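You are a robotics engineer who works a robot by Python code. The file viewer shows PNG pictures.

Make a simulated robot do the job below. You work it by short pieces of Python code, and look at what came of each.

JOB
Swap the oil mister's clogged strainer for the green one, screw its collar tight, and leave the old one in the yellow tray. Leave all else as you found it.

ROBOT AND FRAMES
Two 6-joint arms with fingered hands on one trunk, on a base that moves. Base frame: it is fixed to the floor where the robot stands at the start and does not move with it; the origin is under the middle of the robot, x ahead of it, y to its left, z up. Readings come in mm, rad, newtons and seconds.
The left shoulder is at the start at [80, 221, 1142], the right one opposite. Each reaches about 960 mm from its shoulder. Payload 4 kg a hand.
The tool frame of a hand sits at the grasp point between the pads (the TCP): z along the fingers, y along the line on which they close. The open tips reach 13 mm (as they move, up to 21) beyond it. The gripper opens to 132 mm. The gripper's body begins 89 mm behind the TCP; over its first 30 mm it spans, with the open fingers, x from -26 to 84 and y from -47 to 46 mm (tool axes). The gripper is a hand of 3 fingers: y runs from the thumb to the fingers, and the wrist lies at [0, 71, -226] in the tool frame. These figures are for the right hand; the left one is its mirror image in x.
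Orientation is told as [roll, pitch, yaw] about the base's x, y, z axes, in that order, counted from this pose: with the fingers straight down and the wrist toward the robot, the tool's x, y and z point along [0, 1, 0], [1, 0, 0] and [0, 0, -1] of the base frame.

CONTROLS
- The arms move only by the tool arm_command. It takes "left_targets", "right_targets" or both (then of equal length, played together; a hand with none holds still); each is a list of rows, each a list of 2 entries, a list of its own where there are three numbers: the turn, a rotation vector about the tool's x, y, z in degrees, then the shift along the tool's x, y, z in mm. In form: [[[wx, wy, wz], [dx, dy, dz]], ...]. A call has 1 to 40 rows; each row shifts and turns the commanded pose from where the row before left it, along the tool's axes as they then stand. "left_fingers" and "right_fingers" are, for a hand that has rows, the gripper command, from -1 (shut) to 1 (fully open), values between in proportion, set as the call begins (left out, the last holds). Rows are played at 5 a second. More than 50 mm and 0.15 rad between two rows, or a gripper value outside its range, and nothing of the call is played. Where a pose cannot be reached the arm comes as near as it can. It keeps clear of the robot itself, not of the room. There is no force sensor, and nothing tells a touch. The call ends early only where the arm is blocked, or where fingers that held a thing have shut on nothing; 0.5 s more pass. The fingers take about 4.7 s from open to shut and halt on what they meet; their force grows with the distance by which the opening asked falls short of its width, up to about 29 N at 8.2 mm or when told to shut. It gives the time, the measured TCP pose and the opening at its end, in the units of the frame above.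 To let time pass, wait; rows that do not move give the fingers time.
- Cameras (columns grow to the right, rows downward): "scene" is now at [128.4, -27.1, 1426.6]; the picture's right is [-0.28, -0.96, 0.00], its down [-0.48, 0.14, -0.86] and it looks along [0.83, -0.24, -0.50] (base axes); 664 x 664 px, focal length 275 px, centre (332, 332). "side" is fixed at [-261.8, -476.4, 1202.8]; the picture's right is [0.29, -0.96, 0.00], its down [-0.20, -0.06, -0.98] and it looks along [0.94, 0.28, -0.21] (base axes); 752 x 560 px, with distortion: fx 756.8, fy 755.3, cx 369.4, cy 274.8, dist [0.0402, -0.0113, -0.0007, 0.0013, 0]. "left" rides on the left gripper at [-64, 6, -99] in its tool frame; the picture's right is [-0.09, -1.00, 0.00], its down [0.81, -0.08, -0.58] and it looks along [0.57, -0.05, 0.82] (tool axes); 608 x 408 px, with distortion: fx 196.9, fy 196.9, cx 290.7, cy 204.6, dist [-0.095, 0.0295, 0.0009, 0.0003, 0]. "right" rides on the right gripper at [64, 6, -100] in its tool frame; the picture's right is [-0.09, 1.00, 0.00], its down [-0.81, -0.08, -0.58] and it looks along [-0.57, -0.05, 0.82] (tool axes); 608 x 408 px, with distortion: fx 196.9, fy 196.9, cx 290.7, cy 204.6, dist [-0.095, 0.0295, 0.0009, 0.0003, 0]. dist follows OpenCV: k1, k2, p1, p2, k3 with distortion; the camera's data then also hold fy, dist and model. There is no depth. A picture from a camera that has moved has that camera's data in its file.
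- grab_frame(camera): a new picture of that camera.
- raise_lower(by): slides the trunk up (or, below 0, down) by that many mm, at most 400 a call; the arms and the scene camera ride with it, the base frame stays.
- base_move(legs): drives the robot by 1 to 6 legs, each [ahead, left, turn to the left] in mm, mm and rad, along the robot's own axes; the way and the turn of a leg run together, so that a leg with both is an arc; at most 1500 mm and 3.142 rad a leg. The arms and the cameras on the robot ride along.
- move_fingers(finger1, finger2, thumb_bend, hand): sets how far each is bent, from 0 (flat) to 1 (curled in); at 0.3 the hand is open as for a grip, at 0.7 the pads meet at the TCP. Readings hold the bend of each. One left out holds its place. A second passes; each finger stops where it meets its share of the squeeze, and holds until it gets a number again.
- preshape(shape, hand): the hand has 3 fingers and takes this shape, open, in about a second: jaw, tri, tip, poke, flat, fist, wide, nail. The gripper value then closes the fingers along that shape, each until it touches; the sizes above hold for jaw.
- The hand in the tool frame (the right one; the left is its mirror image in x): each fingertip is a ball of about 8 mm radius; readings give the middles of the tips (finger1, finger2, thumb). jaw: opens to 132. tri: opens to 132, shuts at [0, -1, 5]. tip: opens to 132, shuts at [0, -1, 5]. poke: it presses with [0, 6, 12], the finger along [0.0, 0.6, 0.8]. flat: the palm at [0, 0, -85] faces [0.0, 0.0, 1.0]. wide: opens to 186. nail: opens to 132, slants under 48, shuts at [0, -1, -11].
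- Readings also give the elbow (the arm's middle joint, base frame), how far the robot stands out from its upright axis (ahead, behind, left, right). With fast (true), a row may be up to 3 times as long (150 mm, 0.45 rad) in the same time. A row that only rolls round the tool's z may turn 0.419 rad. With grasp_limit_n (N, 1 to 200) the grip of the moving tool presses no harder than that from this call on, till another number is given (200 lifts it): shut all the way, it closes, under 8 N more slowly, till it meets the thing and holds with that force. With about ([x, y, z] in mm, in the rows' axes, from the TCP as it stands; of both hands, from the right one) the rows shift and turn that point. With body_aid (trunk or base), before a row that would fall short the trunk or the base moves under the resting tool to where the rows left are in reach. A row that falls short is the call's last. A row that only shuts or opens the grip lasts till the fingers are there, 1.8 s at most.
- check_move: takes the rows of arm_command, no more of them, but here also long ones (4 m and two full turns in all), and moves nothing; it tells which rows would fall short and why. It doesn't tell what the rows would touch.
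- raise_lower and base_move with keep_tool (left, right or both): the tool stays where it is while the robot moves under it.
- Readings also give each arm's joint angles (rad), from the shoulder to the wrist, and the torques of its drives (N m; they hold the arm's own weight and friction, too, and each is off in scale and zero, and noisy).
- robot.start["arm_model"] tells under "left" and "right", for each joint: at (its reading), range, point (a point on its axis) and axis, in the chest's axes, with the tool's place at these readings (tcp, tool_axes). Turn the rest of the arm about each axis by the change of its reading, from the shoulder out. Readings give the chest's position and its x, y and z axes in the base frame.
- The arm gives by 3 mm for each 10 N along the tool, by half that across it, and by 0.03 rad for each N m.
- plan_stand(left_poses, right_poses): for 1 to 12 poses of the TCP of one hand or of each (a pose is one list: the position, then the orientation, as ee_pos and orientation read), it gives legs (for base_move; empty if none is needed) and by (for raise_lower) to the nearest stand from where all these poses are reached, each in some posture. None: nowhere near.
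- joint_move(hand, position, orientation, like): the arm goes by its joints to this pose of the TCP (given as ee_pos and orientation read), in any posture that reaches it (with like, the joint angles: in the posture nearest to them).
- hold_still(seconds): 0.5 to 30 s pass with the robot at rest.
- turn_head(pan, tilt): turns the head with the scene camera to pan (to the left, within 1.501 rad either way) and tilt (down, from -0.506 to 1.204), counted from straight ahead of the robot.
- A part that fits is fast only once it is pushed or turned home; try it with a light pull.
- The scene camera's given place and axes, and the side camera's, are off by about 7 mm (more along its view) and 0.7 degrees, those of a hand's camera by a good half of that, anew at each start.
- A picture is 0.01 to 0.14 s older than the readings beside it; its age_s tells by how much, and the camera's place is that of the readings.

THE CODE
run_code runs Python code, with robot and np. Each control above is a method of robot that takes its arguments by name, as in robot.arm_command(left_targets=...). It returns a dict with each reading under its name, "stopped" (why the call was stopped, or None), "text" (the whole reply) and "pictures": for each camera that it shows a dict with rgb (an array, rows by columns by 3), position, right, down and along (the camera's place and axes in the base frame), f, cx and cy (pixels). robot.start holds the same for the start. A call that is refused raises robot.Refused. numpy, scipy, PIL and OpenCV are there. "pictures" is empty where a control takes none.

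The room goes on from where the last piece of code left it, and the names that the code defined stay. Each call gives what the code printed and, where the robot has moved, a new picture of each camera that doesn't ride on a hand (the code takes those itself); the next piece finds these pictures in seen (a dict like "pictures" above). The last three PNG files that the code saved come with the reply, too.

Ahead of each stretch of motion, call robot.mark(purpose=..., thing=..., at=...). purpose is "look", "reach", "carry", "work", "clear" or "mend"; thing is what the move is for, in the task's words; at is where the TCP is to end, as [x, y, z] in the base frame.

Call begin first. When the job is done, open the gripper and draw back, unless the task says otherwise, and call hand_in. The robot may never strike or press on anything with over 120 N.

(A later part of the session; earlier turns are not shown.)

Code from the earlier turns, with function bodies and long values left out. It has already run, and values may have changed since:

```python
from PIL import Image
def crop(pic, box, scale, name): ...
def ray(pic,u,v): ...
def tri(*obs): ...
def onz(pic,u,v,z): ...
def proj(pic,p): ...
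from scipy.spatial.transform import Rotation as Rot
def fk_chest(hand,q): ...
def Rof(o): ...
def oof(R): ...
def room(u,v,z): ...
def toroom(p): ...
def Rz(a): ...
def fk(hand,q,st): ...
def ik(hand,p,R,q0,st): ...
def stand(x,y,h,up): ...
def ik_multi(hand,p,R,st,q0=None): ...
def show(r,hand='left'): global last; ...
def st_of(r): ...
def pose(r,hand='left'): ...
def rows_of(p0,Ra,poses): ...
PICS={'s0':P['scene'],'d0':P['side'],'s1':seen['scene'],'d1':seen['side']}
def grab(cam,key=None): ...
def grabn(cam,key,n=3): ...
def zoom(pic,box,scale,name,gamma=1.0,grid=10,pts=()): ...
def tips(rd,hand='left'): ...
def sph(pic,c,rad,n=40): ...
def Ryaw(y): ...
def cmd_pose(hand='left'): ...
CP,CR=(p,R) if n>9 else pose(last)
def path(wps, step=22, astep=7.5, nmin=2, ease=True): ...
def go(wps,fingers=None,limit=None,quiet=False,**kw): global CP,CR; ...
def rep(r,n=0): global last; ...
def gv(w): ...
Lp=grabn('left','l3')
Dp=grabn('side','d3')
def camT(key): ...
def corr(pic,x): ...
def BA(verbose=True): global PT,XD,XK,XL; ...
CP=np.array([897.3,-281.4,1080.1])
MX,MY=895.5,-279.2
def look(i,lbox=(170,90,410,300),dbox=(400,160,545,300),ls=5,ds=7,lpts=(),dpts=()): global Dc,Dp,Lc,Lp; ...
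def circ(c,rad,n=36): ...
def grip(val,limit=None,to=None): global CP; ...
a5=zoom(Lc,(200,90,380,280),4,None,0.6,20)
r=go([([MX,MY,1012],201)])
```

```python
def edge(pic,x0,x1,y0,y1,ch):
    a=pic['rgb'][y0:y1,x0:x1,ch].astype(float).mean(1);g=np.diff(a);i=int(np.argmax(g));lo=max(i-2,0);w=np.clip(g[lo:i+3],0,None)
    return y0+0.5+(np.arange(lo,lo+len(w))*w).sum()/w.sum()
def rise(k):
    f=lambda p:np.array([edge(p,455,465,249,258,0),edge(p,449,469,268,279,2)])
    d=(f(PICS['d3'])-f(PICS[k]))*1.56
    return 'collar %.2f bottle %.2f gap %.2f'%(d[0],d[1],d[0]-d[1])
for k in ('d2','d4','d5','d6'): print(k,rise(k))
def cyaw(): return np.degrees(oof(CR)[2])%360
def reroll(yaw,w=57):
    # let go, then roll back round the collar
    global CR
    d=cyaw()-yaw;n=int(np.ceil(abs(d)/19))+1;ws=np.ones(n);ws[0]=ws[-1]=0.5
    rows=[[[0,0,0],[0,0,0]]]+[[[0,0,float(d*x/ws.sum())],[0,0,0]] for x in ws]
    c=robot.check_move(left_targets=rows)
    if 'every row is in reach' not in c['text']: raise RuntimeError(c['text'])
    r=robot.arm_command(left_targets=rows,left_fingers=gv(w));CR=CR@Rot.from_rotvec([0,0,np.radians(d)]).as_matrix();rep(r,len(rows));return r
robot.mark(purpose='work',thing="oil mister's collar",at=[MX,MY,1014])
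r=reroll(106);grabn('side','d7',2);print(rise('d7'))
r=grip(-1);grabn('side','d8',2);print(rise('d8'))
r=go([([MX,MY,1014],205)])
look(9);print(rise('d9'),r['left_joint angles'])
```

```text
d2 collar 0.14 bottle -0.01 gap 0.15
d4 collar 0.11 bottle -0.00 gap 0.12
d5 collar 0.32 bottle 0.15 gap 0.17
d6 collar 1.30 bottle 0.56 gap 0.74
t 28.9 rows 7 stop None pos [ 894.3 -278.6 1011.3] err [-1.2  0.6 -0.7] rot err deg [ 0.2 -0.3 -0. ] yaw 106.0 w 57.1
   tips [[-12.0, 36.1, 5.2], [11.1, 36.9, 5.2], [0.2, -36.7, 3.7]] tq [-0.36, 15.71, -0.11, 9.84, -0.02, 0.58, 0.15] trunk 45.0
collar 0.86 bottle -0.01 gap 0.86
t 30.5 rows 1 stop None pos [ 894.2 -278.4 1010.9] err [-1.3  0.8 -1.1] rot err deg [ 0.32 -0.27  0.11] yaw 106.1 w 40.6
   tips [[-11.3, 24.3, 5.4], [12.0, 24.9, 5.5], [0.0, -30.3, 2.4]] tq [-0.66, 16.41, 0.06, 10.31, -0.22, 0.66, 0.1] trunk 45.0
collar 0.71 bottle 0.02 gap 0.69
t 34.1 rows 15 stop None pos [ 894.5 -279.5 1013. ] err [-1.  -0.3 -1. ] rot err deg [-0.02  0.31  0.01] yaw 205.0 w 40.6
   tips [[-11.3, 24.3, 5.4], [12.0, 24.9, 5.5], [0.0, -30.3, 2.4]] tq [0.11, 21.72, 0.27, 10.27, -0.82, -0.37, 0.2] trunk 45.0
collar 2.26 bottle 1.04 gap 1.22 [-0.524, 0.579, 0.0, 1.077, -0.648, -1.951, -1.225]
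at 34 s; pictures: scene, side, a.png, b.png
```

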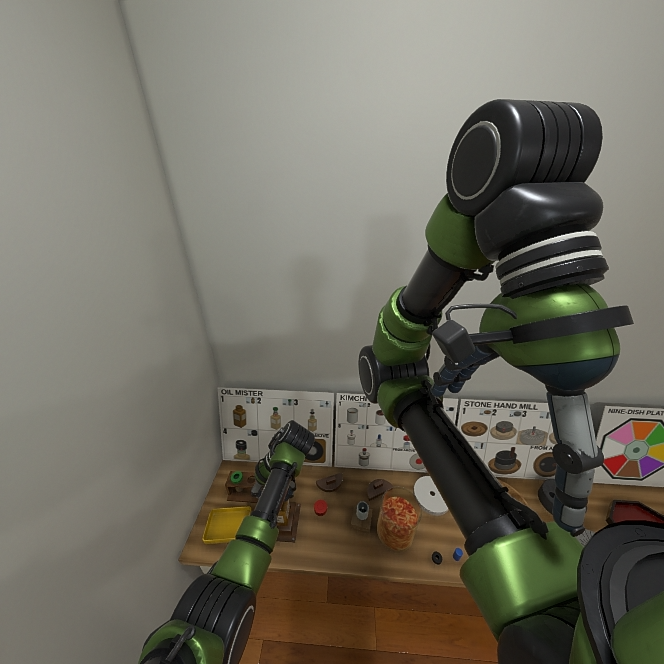

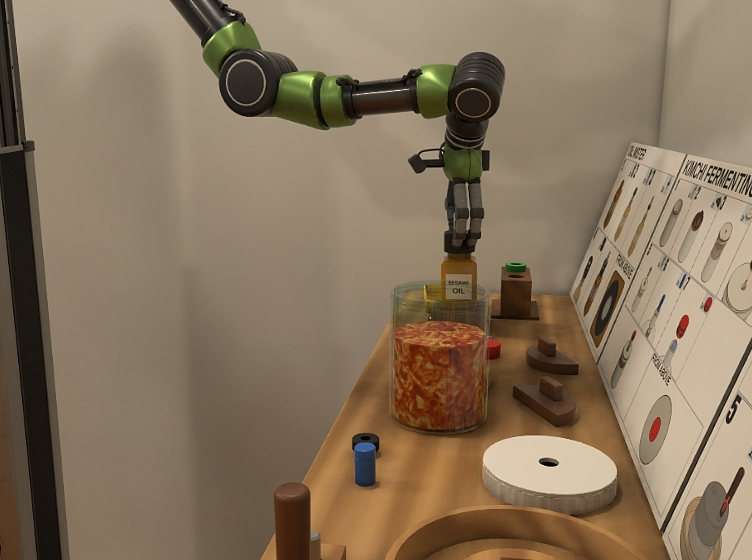

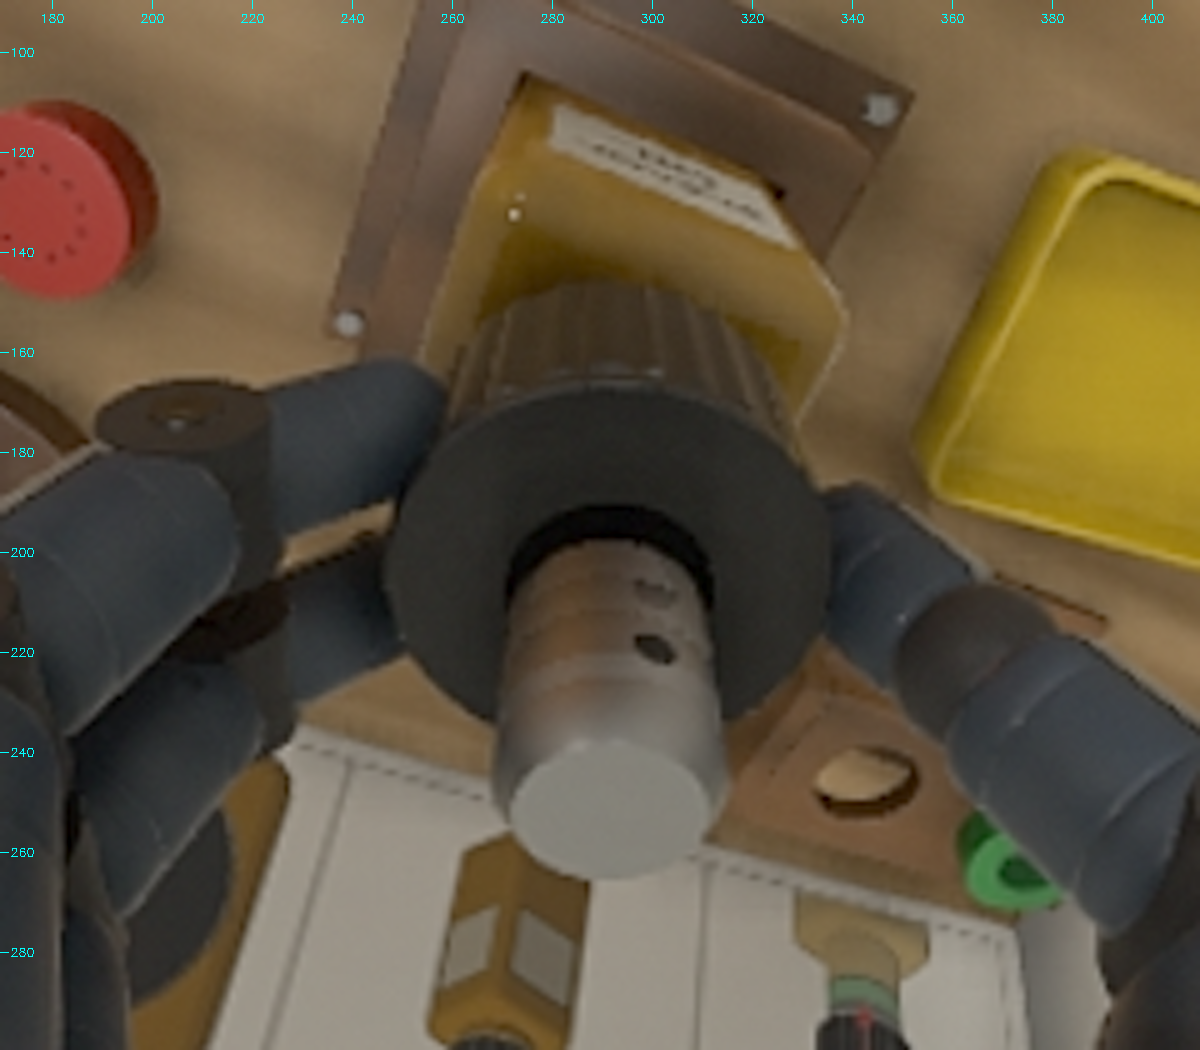

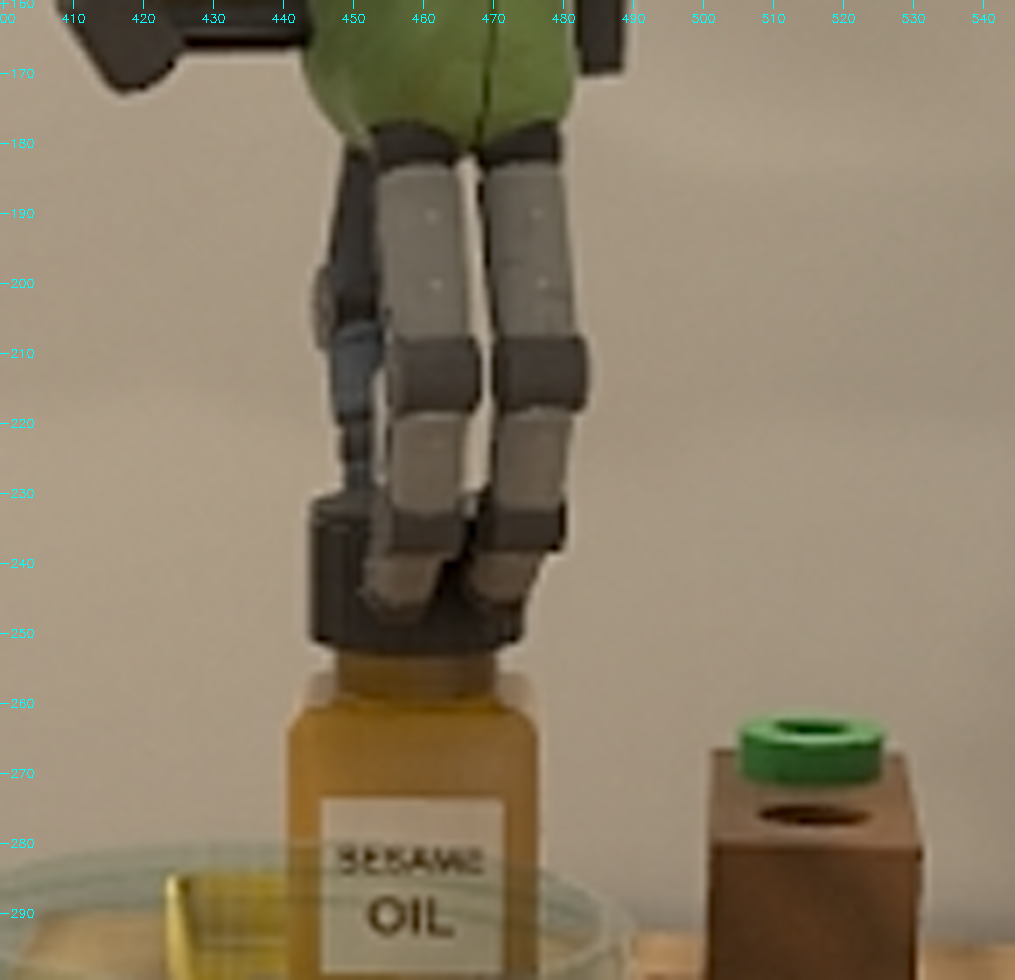

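```python
def risev(k):
    f=lambda p:np.array([edge(p,455,465,249,258,0),edge(p,449,469,268,279,2)])
    return (f(PICS['d2'])-f(PICS[k]))*1.56
TOT=192
for i in range(2):
    z=1011.5+TOT/360*2.3
    robot.mark(purpose='work',thing="oil mister's collar",at=[MX,MY,z+2.2])
    r=reroll(106);grabn('side','du%da'%i,2);print(rise('du%da'%i))
    r=grip(-1,to=[MX,MY,z]);grabn('side','du%db'%i,2);print(rise('du%db'%i))
    r=go([([MX,MY,z+2.4],205)]);TOT+=99
    look('u%d'%i);print(TOT,rise('du%d'%i))
    d=risev('du%d'%i)
    if d[1]<0.5 or r['stopped']: break
```

```text
t 37.1 rows 8 stop None pos [ 896.6 -280.7 1014.2] err [ 1.1 -1.5  0.2] rot err deg [ 0.06 -0.22  0.05] yaw 106.1 w 56.9
   tips [[-12.4, 36.1, 5.3], [11.9, 36.9, 5.0], [0.6, -37.9, 4.0]] tq [-0.4, 14.89, 0.21, 9.78, -0.07, 0.71, 0.17] trunk 45.0
collar 1.56 bottle 0.04 gap 1.52
t 38.1 rows 1 stop None pos [ 895.4 -278.6 1013. ] err [-0.1  0.6  0.3] rot err deg [ 0.17 -0.19  0.11] yaw 106.1 w 41.5
   tips [[-11.8, 27.2, 6.3], [12.8, 25.7, 4.6], [0.4, -34.1, 5.8]] tq [-0.77, 15.41, 0.15, 9.8, -0.14, 0.58, 0.17] trunk 45.0
collar 1.60 bottle 0.05 gap 1.56
t 41.7 rows 15 stop None pos [ 893.6 -280.2 1014.2] err [-1.9 -1.  -0.9] rot err deg [-0.2   0.29  0.02] yaw 205.0 w 40.2
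   tips [[-11.4, 25.0, 4.7], [11.7, 25.3, 4.9], [0.7, -29.4, 3.5]] tq [0.15, 21.13, 0.42, 9.75, -0.73, -0.39, 0.06] trunk 45.0
291 collar 2.99 bottle 0.68 gap 2.31
t 44.7 rows 8 stop None pos [ 895.  -280.7 1016.2] err [-0.5 -1.5  1.1] rot err deg [ 0.28 -0.16  0.17] yaw 106.2 w 56.5
   tips [[-11.8, 35.9, 4.5], [12.6, 36.6, 5.1], [-0.4, -35.9, 4.2]] tq [0.42, 15.22, 0.28, 9.81, -0.11, 0.69, 0.12] trunk 45.0
collar 2.24 bottle 0.03 gap 2.21
t 45.7 rows 1 stop None pos [ 895.1 -277.6 1013.4] err [-0.4  1.6  0. ] rot err deg [ 0.27 -0.1   0.28] yaw 106.3 w 41.0
   tips [[-12.0, 26.2, 5.4], [11.5, 25.8, 5.1], [-0.1, -33.6, 4.4]] tq [-1.08, 14.7, -0.08, 9.7, -0.15, 0.52, 0.18] trunk 45.0
collar 2.13 bottle 0.08 gap 2.04
t 49.3 rows 15 stop None pos [ 895.2 -278.3 1015.4] err [-0.3  0.9 -0.4] rot err deg [-0.12  0.13 -0.33] yaw 204.7 w 39.9
   tips [[-12.6, 25.8, 5.1], [11.6, 25.0, 5.3], [0.6, -29.5, 3.1]] tq [0.42, 21.06, 0.38, 10.04, -0.96, -0.41, 0.14] trunk 45.0
390 collar 4.85 bottle 1.55 gap 3.30
at 49 s; pictures: scene, side, a.png, b.png
```

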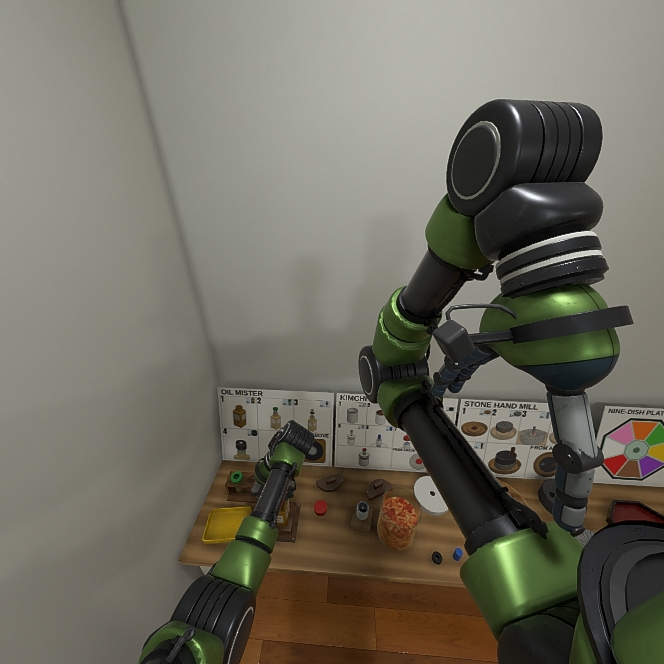

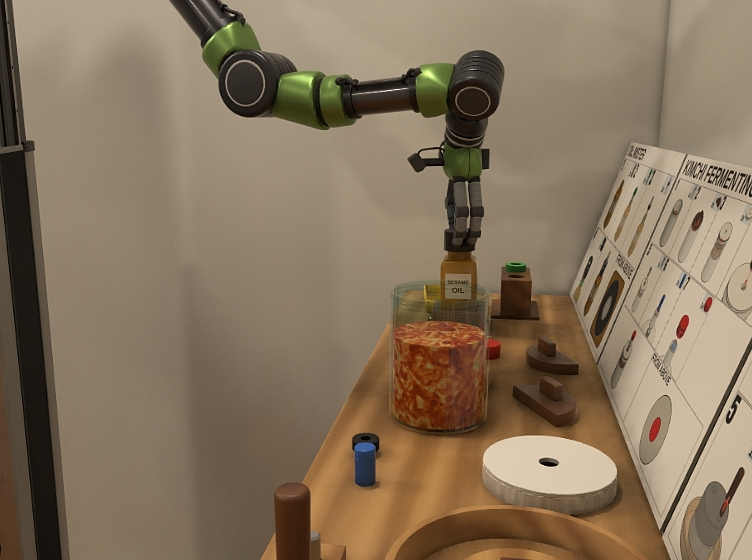

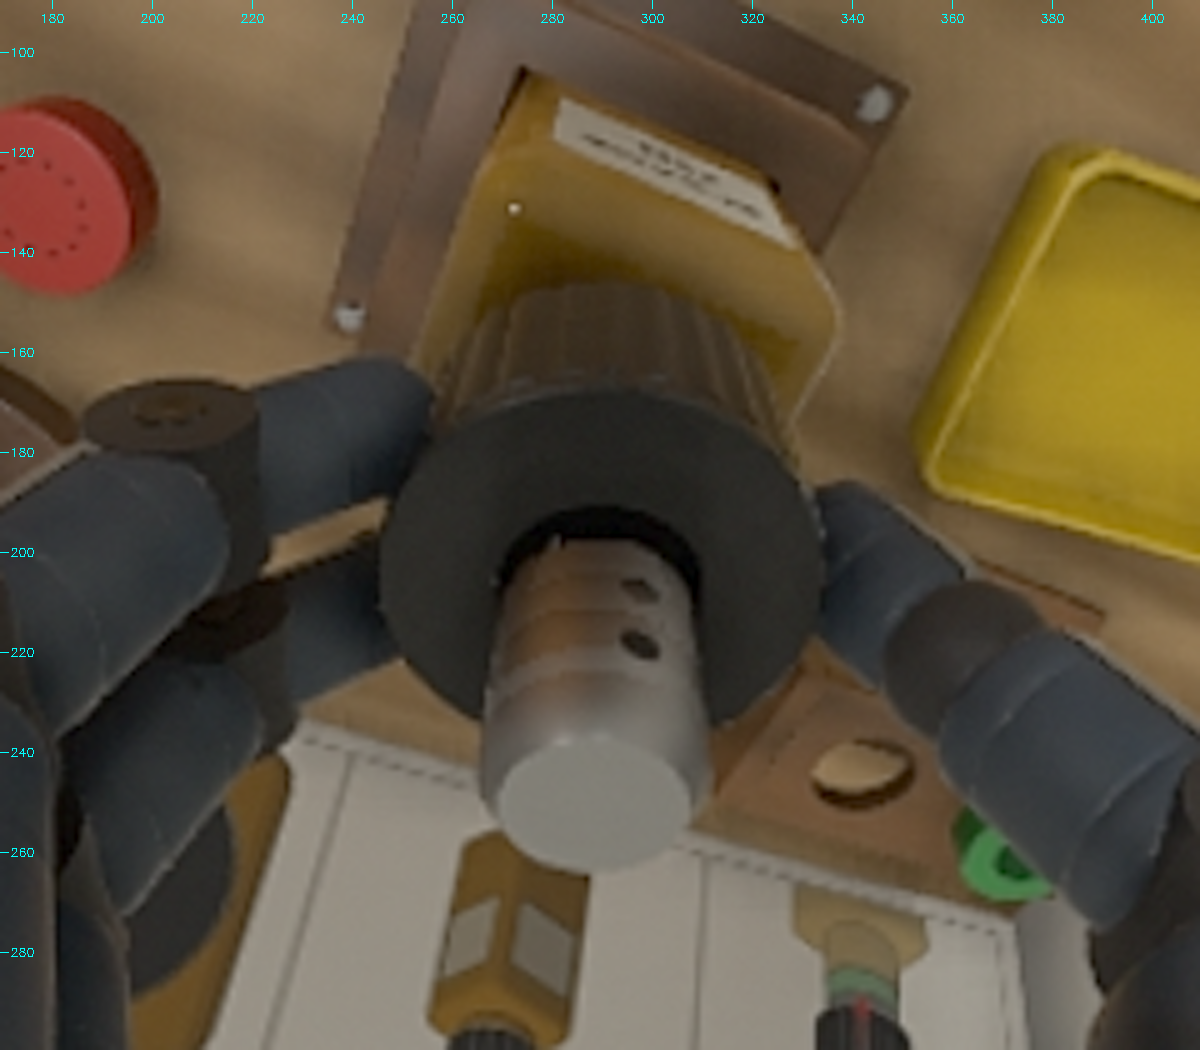

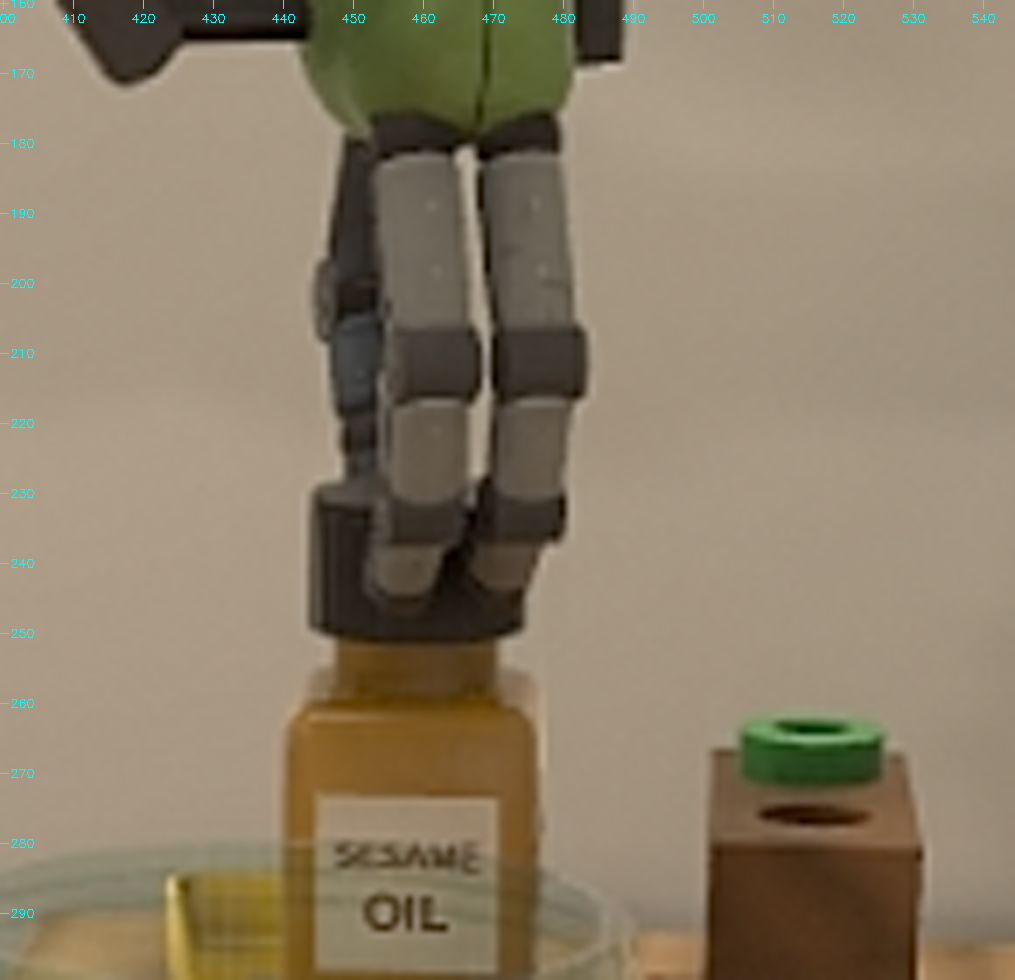

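```python
robot.mark(purpose='carry',thing="oil mister's collar",at=[MX,MY,1021])
r=go([([MX-0.3,MY,CP[2]+5],205)],nmin=3)
look(10)
print(edge(PICS['d2'],449,469,268,279,2),edge(Dp,449,469,264,279,2),edge(PICS['d2'],455,465,249,258,0),edge(Dp,455,465,245,256,0))
```

```text
t 50.3 rows 3 stop None pos [ 894.9 -278.5 1019.4] err [-0.3  0.7 -1.4] rot err deg [-0.12  0.13 -0.21] yaw 204.8 w 39.3
   tips [[-12.6, 25.8, 5.1], [11.6, 25.0, 5.3], [0.6, -29.5, 3.1]] tq [-0.12, 22.28, -0.05, 10.37, -1.0, -0.38, 0.14] trunk 45.0
274.4082745349583 270.8928853754941 254.75435540069685 249.406103286385
at 50 s; pictures: scene, side, a.png, b.png
```

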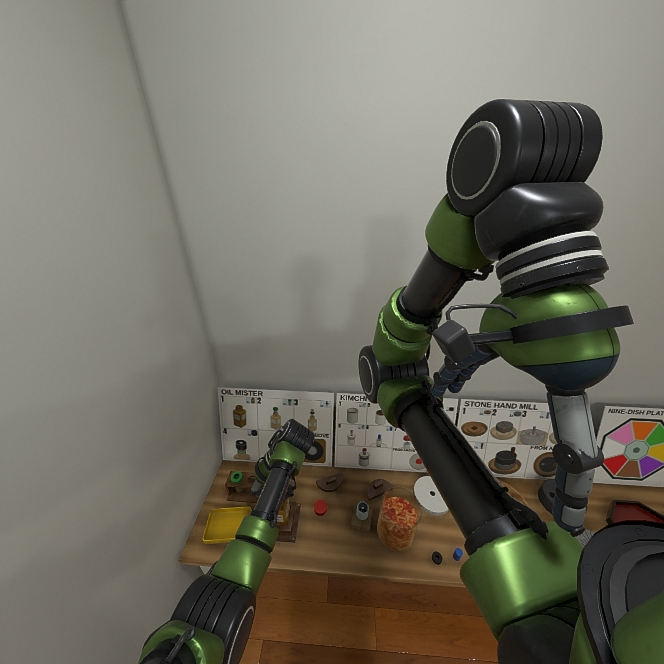

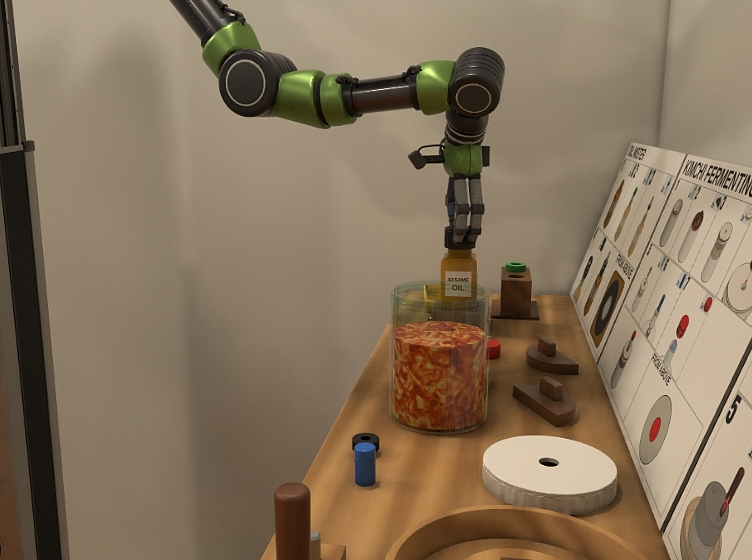

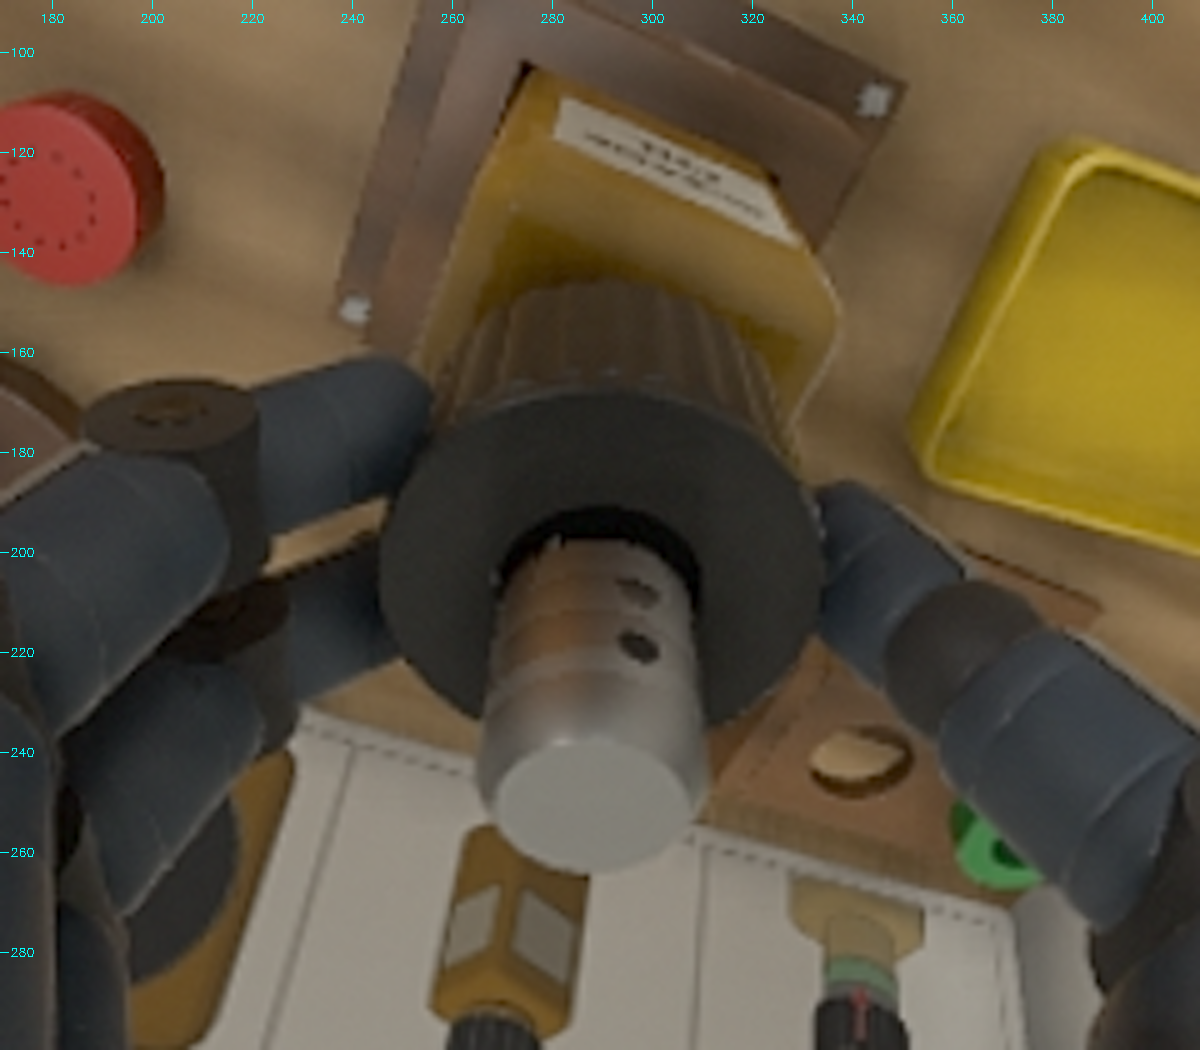

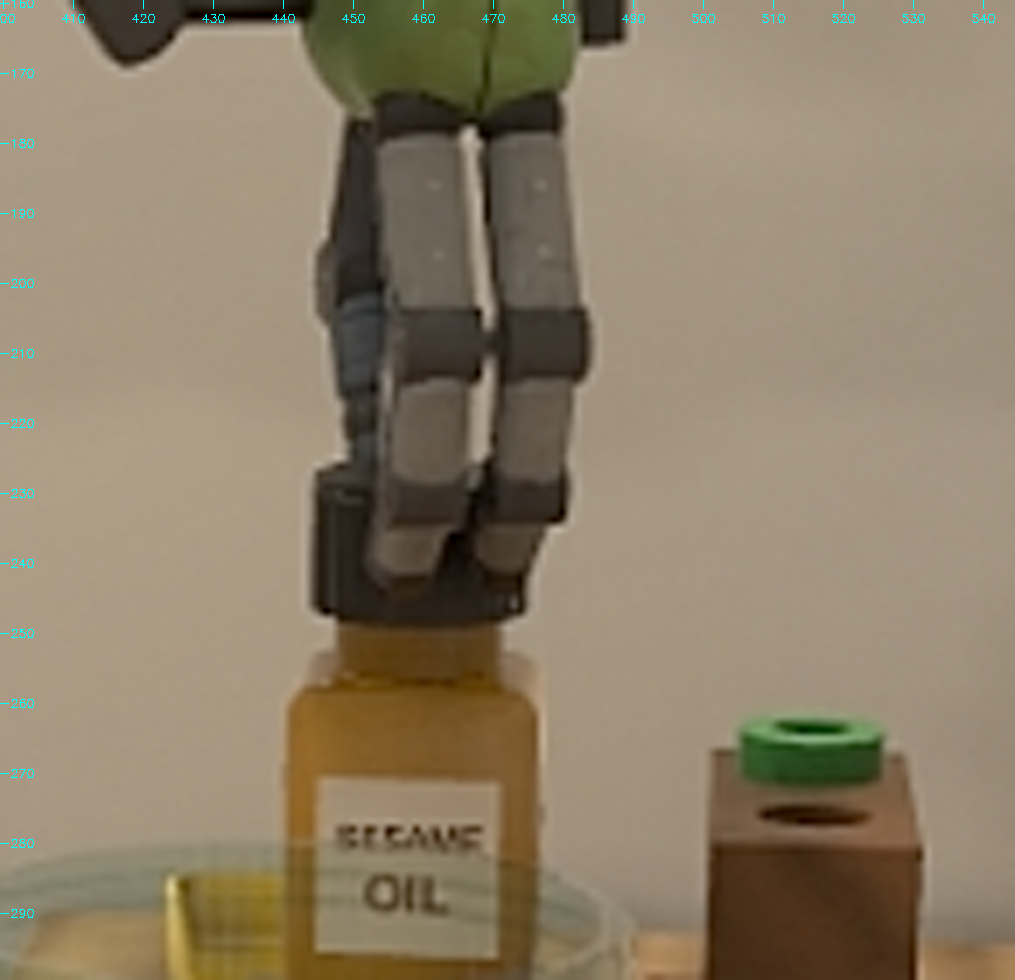

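```python
robot.mark(purpose='work',thing="oil mister's collar",at=[MX,MY,1014])
r=go([([MX-0.3,MY,1013.7],205)],nmin=3)
r=reroll(106);look(11);print(rise('d11'))
```

```text
t 51.4 rows 3 stop None pos [ 894.7 -279.8 1013.6] err [-0.5 -0.6 -0.1] rot err deg [-0.23  0.08 -0.21] yaw 204.8 w 39.4
   tips [[-12.6, 25.8, 5.1], [11.6, 25.0, 5.3], [0.6, -29.5, 3.1]] tq [0.3, 18.77, -0.22, 7.77, -0.38, -0.31, 0.06] trunk 45.0
t 54.4 rows 8 stop None pos [ 895.6 -280.9 1015.2] err [ 0.4 -1.7  1.5] rot err deg [ 0.06 -0.22 -0.06] yaw 105.9 w 57.2
   tips [[-12.5, 35.8, 5.2], [11.6, 36.4, 6.0], [-0.1, -38.1, 3.9]] tq [-0.21, 16.39, 0.13, 10.02, -0.06, 0.53, 0.05] trunk 45.0
collar 3.09 bottle 0.22 gap 2.87
at 54 s; pictures: scene, side, a.png, b.png
```

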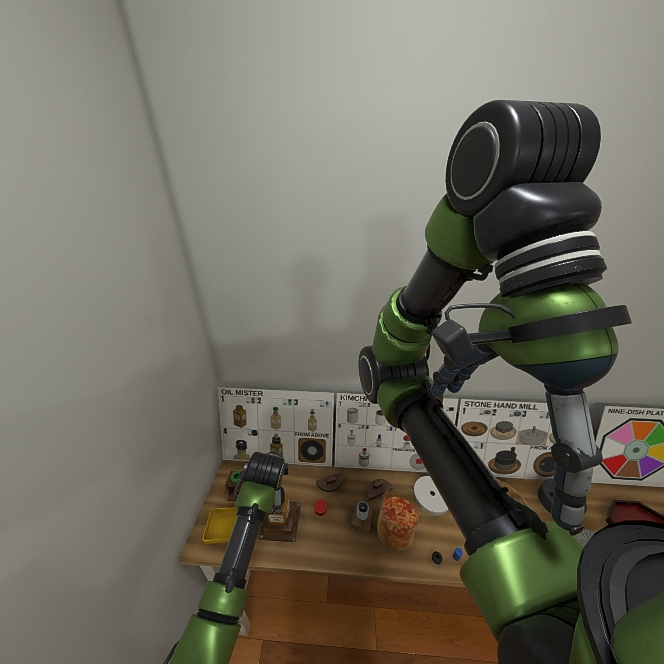

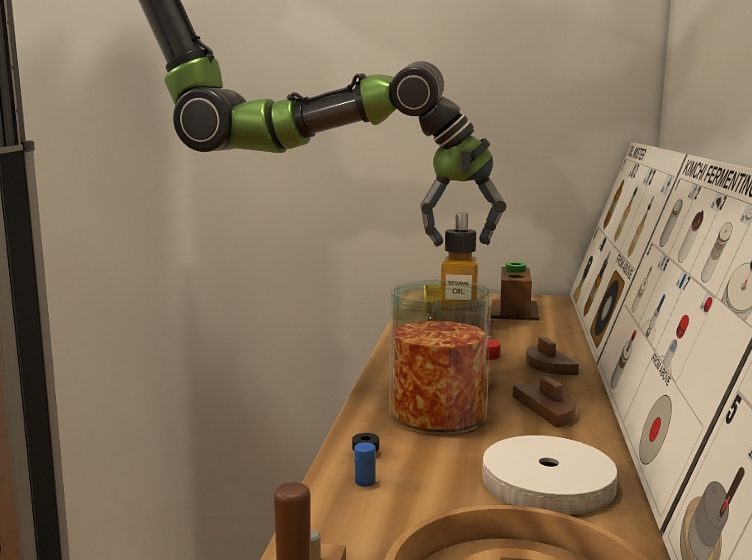

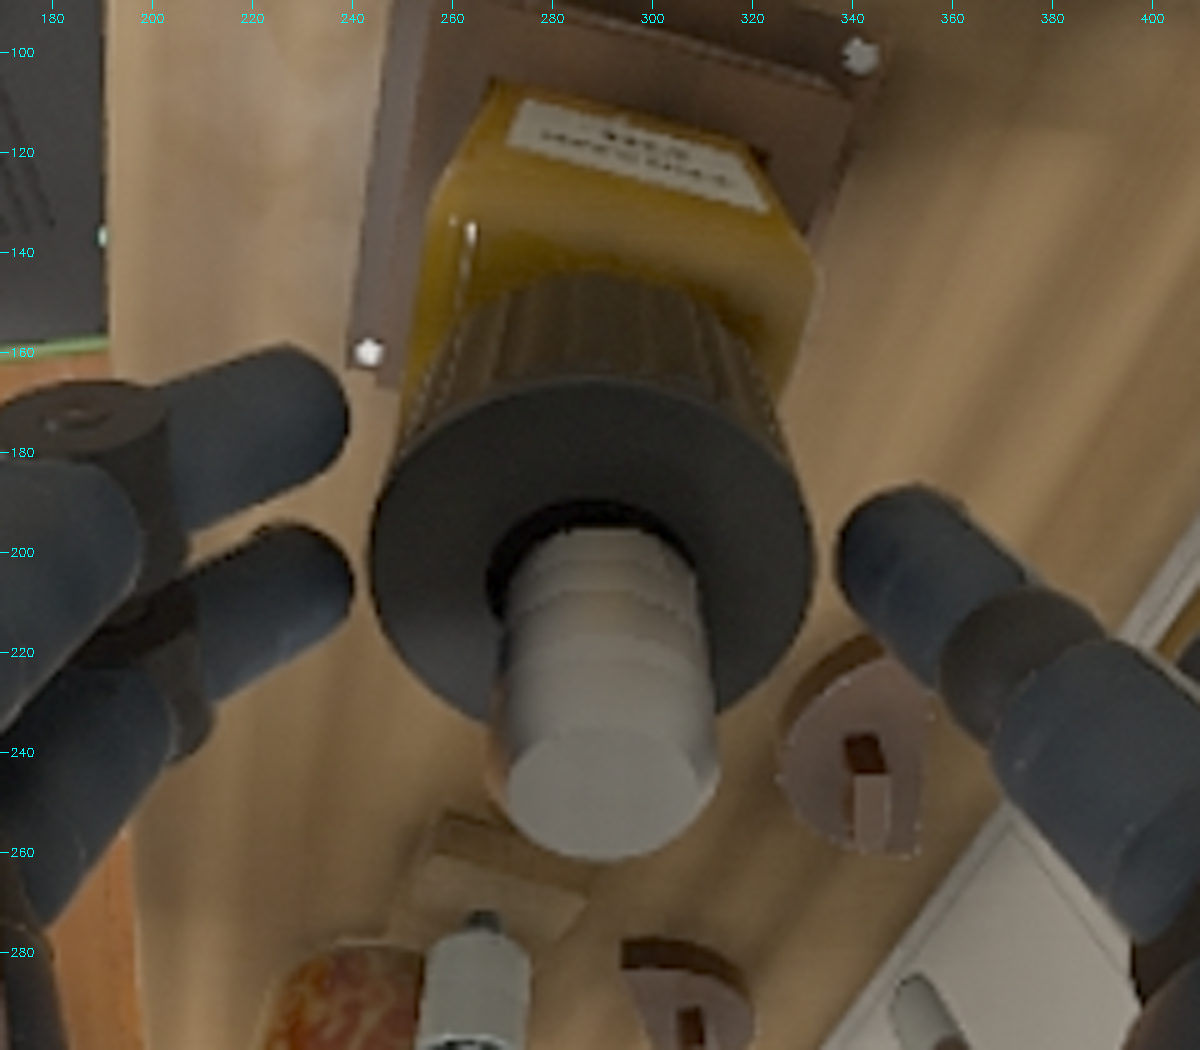

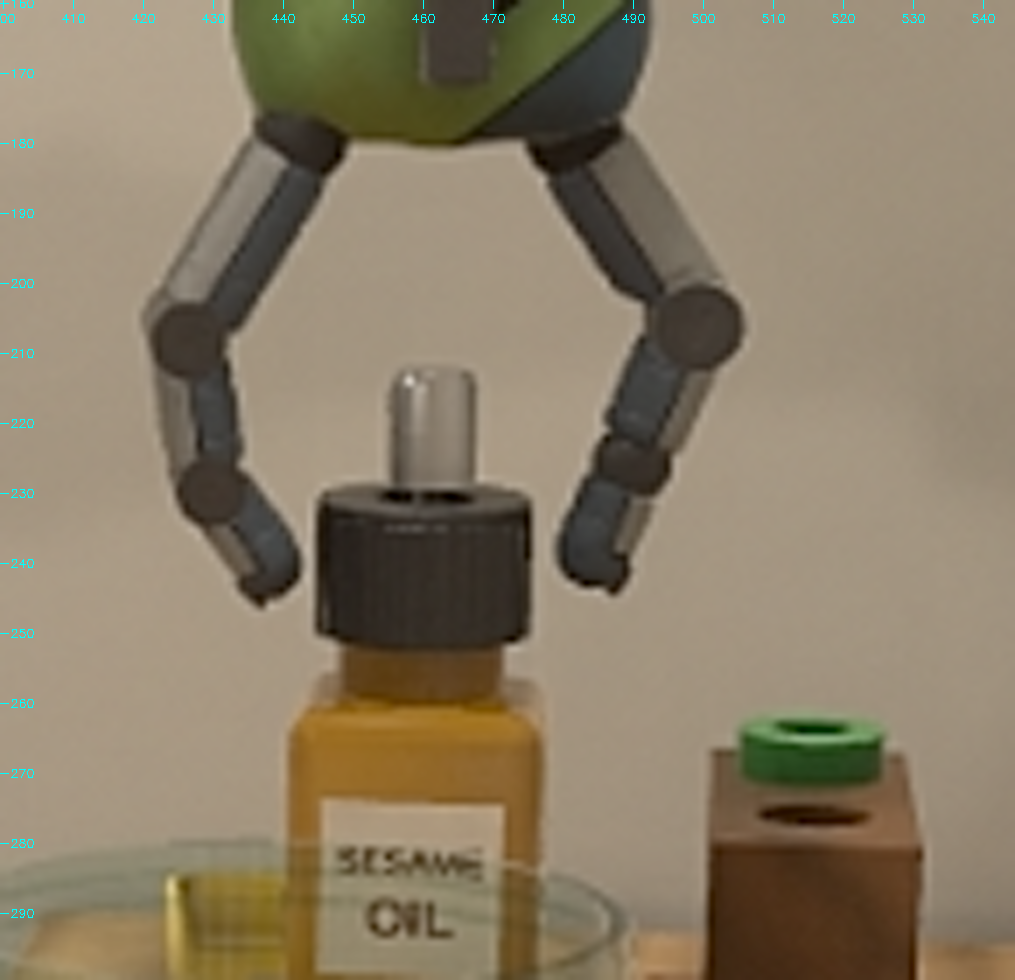

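```python
robot.mark(purpose='work',thing="oil mister's collar",at=[MX,MY,1018])
r=grip(-1,limit=9)
look(12);print(rise('d12'));a5=zoom(Lc,(200,90,380,280),4,None,0.6,20)
r=go([([MX-0.3,MY,1018.5],160)])
look(13)
print((edge(PICS['d2'],449,469,268,279,2)-edge(Dp,449,469,264,279,2))*1.56,(edge(PICS['d2'],455,465,249,258,0)-edge(Dp,455,465,245,256,0))*1.56)
Image.fromarray(np.hstack([a5,zoom(Lc,(200,90,380,280),4,None,0.6,20)])).save('a.png')
```

```text
t 55.8 rows 1 stop None pos [ 895.4 -281.1 1015.1] err [ 0.2 -1.9  1.4] rot err deg [ 0.13 -0.26  0.05] yaw 106.1 w 41.7
   tips [[-12.1, 28.1, 5.0], [12.4, 27.2, 4.9], [0.0, -29.2, 2.7]] tq [-0.39, 15.37, 0.69, 9.94, -0.23, 0.57, 0.22] trunk 45.0
collar 3.02 bottle 0.20 gap 2.82
t 58.1 rows 9 stop None pos [ 894.2 -278.9 1016.8] err [-1.   0.3 -1.7] rot err deg [-0.23  0.02 -0.2 ] yaw 159.8 w 41.0
   tips [[-12.1, 28.1, 5.0], [12.4, 27.2, 4.9], [0.2, -29.7, 3.4]] tq [-0.93, 19.95, 0.77, 10.4, -0.53, 0.15, 0.28] trunk 45.0
2.6978196669400427 6.149070287156047
at 58 s; pictures: scene, side, b.png, a.png
```

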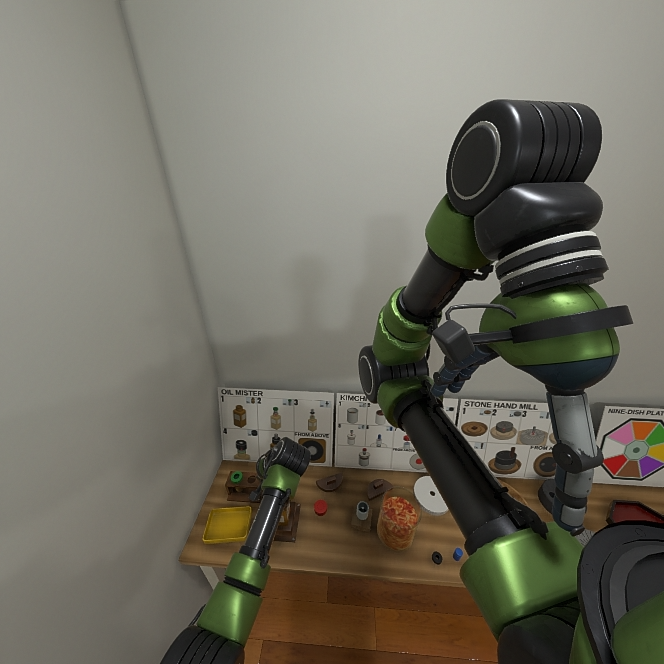

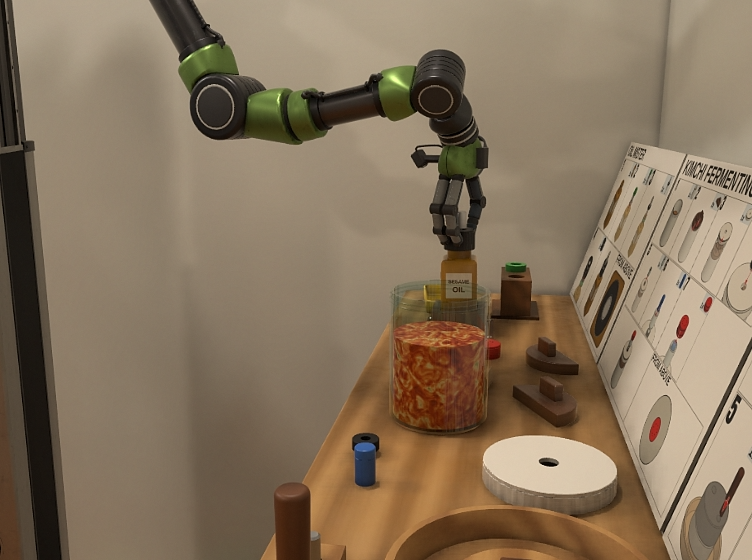

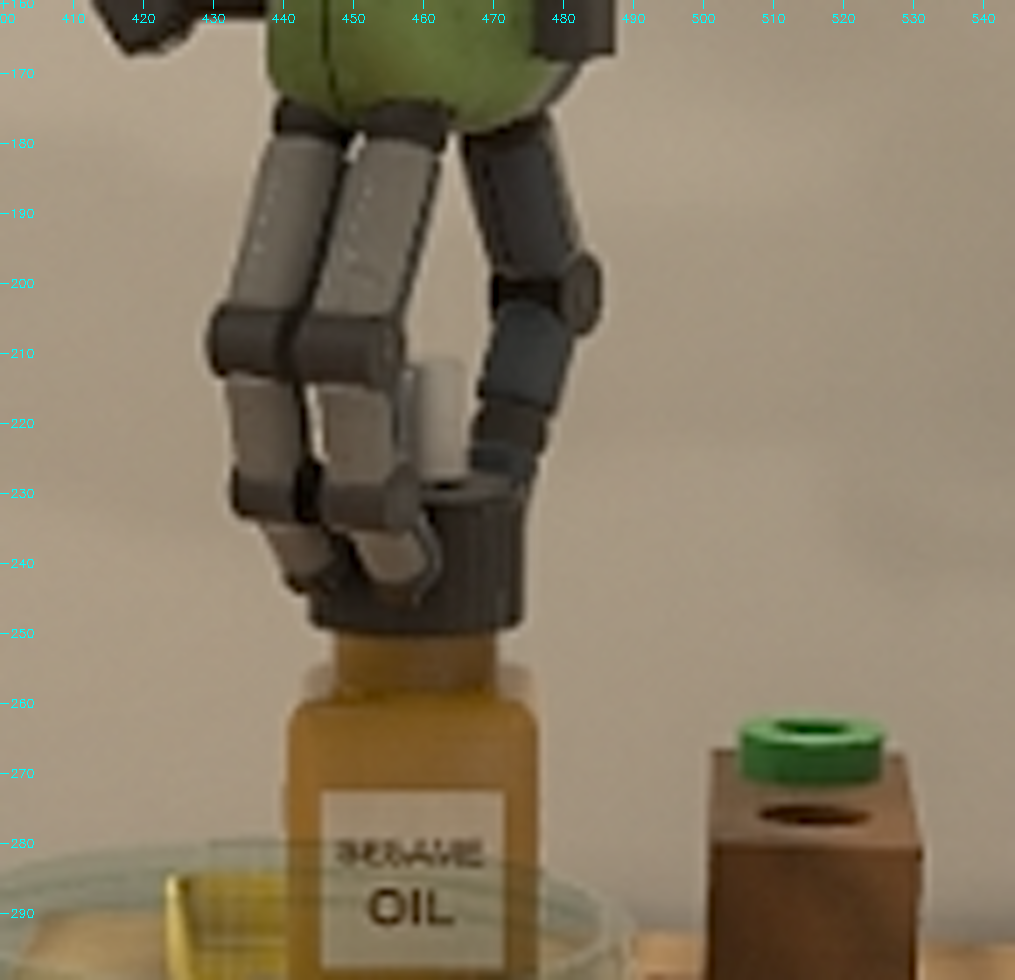

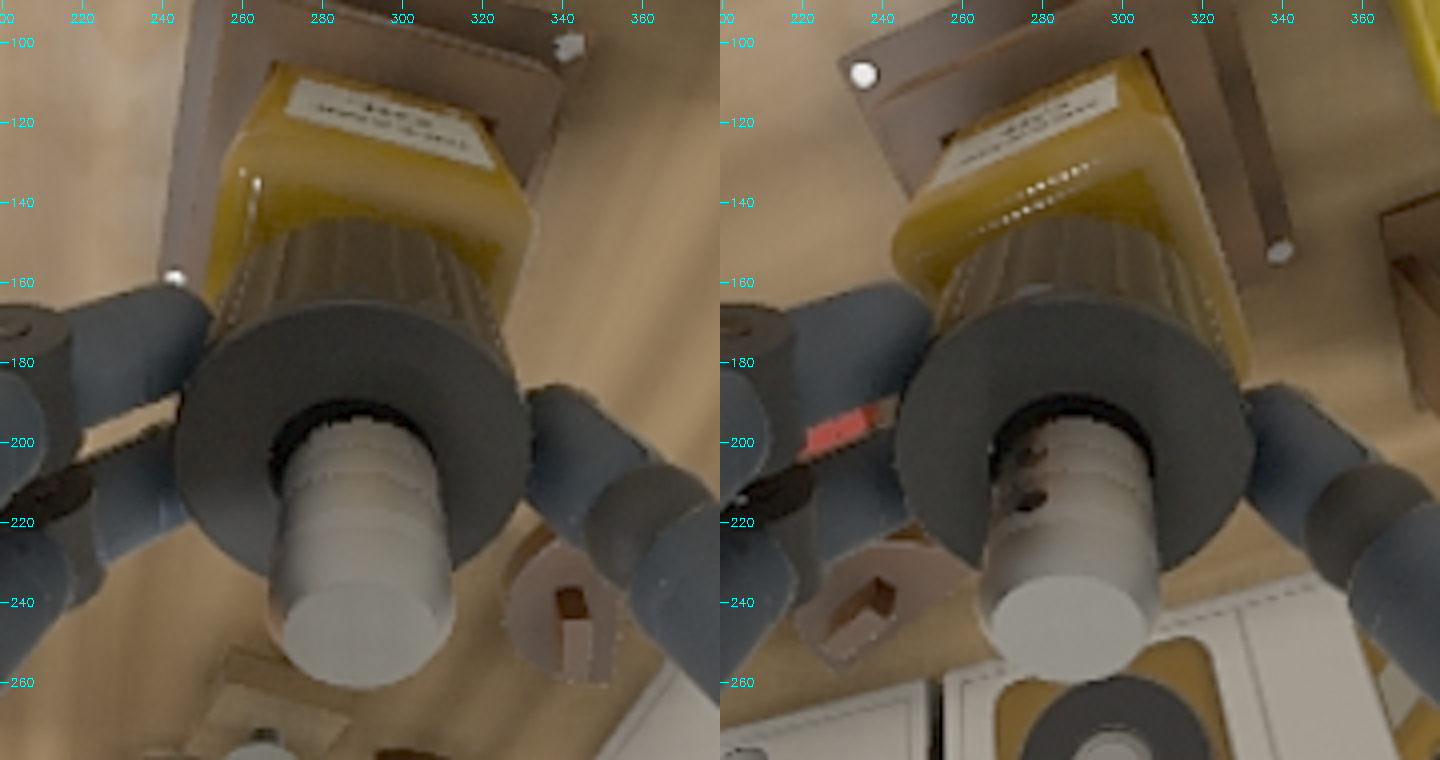

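```python
def rv(k):
    p=PICS[k];b=(edge(PICS['d2'],449,469,268,279,2)-edge(p,449,469,264,279,2))*1.56;c=(edge(PICS['d2'],455,465,249,258,0)-edge(p,455,465,245,257,0))*1.56
    print(k,'collar %.2f bottle %.2f gap %.2f'%(c,b,c-b));return c,b
r=go([([MX-0.3,MY,1018],205)]);TOT=489
look(14);c,b=rv('d14')
if b>0.6:
    r=reroll(106);grabn('side','d15',2);rv('d15')
    r=grip(-1,limit=12,to=[MX-0.3,MY+0.5,1015]);grabn('side','d16',2);rv('d16')
    r=go([([MX-0.3,MY,1018.3],205)]);TOT+=99
    look(17);rv('d17')
```

```text
t 60.0 rows 7 stop None pos [ 895.5 -279.8 1016.3] err [ 0.3 -0.6 -1.7] rot err deg [ 0.07 -0.28  0.07] yaw 205.1 w 40.9
   tips [[-12.1, 28.1, 5.0], [12.4, 27.2, 4.9], [0.2, -29.7, 3.4]] tq [0.32, 22.89, -0.09, 10.01, -0.62, -0.25, 0.17] trunk 45.0
d14 collar 4.70 bottle 0.71 gap 3.99
t 63.0 rows 8 stop None pos [ 892.7 -279.5 1019.7] err [-2.5 -0.3  1.7] rot err deg [ 0.17 -0.19  0.11] yaw 106.1 w 56.8
   tips [[-11.7, 36.6, 5.3], [11.4, 36.1, 5.1], [-0.1, -38.7, 4.6]] tq [-0.08, 15.62, 0.38, 9.78, -0.01, 0.66, 0.07] trunk 45.0
d15 collar 3.53 bottle 0.06 gap 3.47
t 64.0 rows 1 stop None pos [ 894.9 -278.6 1016.3] err [-0.3  0.1  1.3] rot err deg [ 0.05 -0.17  0.23] yaw 106.2 w 42.9
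   tips [[-11.7, 25.6, 5.7], [12.1, 25.8, 5.0], [-0.6, -34.9, 4.1]] tq [-0.52, 14.65, 0.06, 9.66, -0.31, 0.68, 0.13] trunk 45.0
d16 collar 3.50 bottle 0.05 gap 3.44
t 67.6 rows 15 stop None pos [ 895.7 -278.2 1018.1] err [ 0.5  1.  -0.2] rot err deg [-0.12  0.26  0.07] yaw 205.1 w 41.6
   tips [[-12.2, 24.9, 5.1], [11.9, 25.4, 4.5], [0.2, -31.6, 2.9]] tq [0.09, 22.18, -0.55, 10.22, -0.72, -0.3, 0.22] trunk 45.0
d17 collar 5.75 bottle 1.12 gap 4.63
at 68 s; pictures: scene, side, a.png, b.png
```

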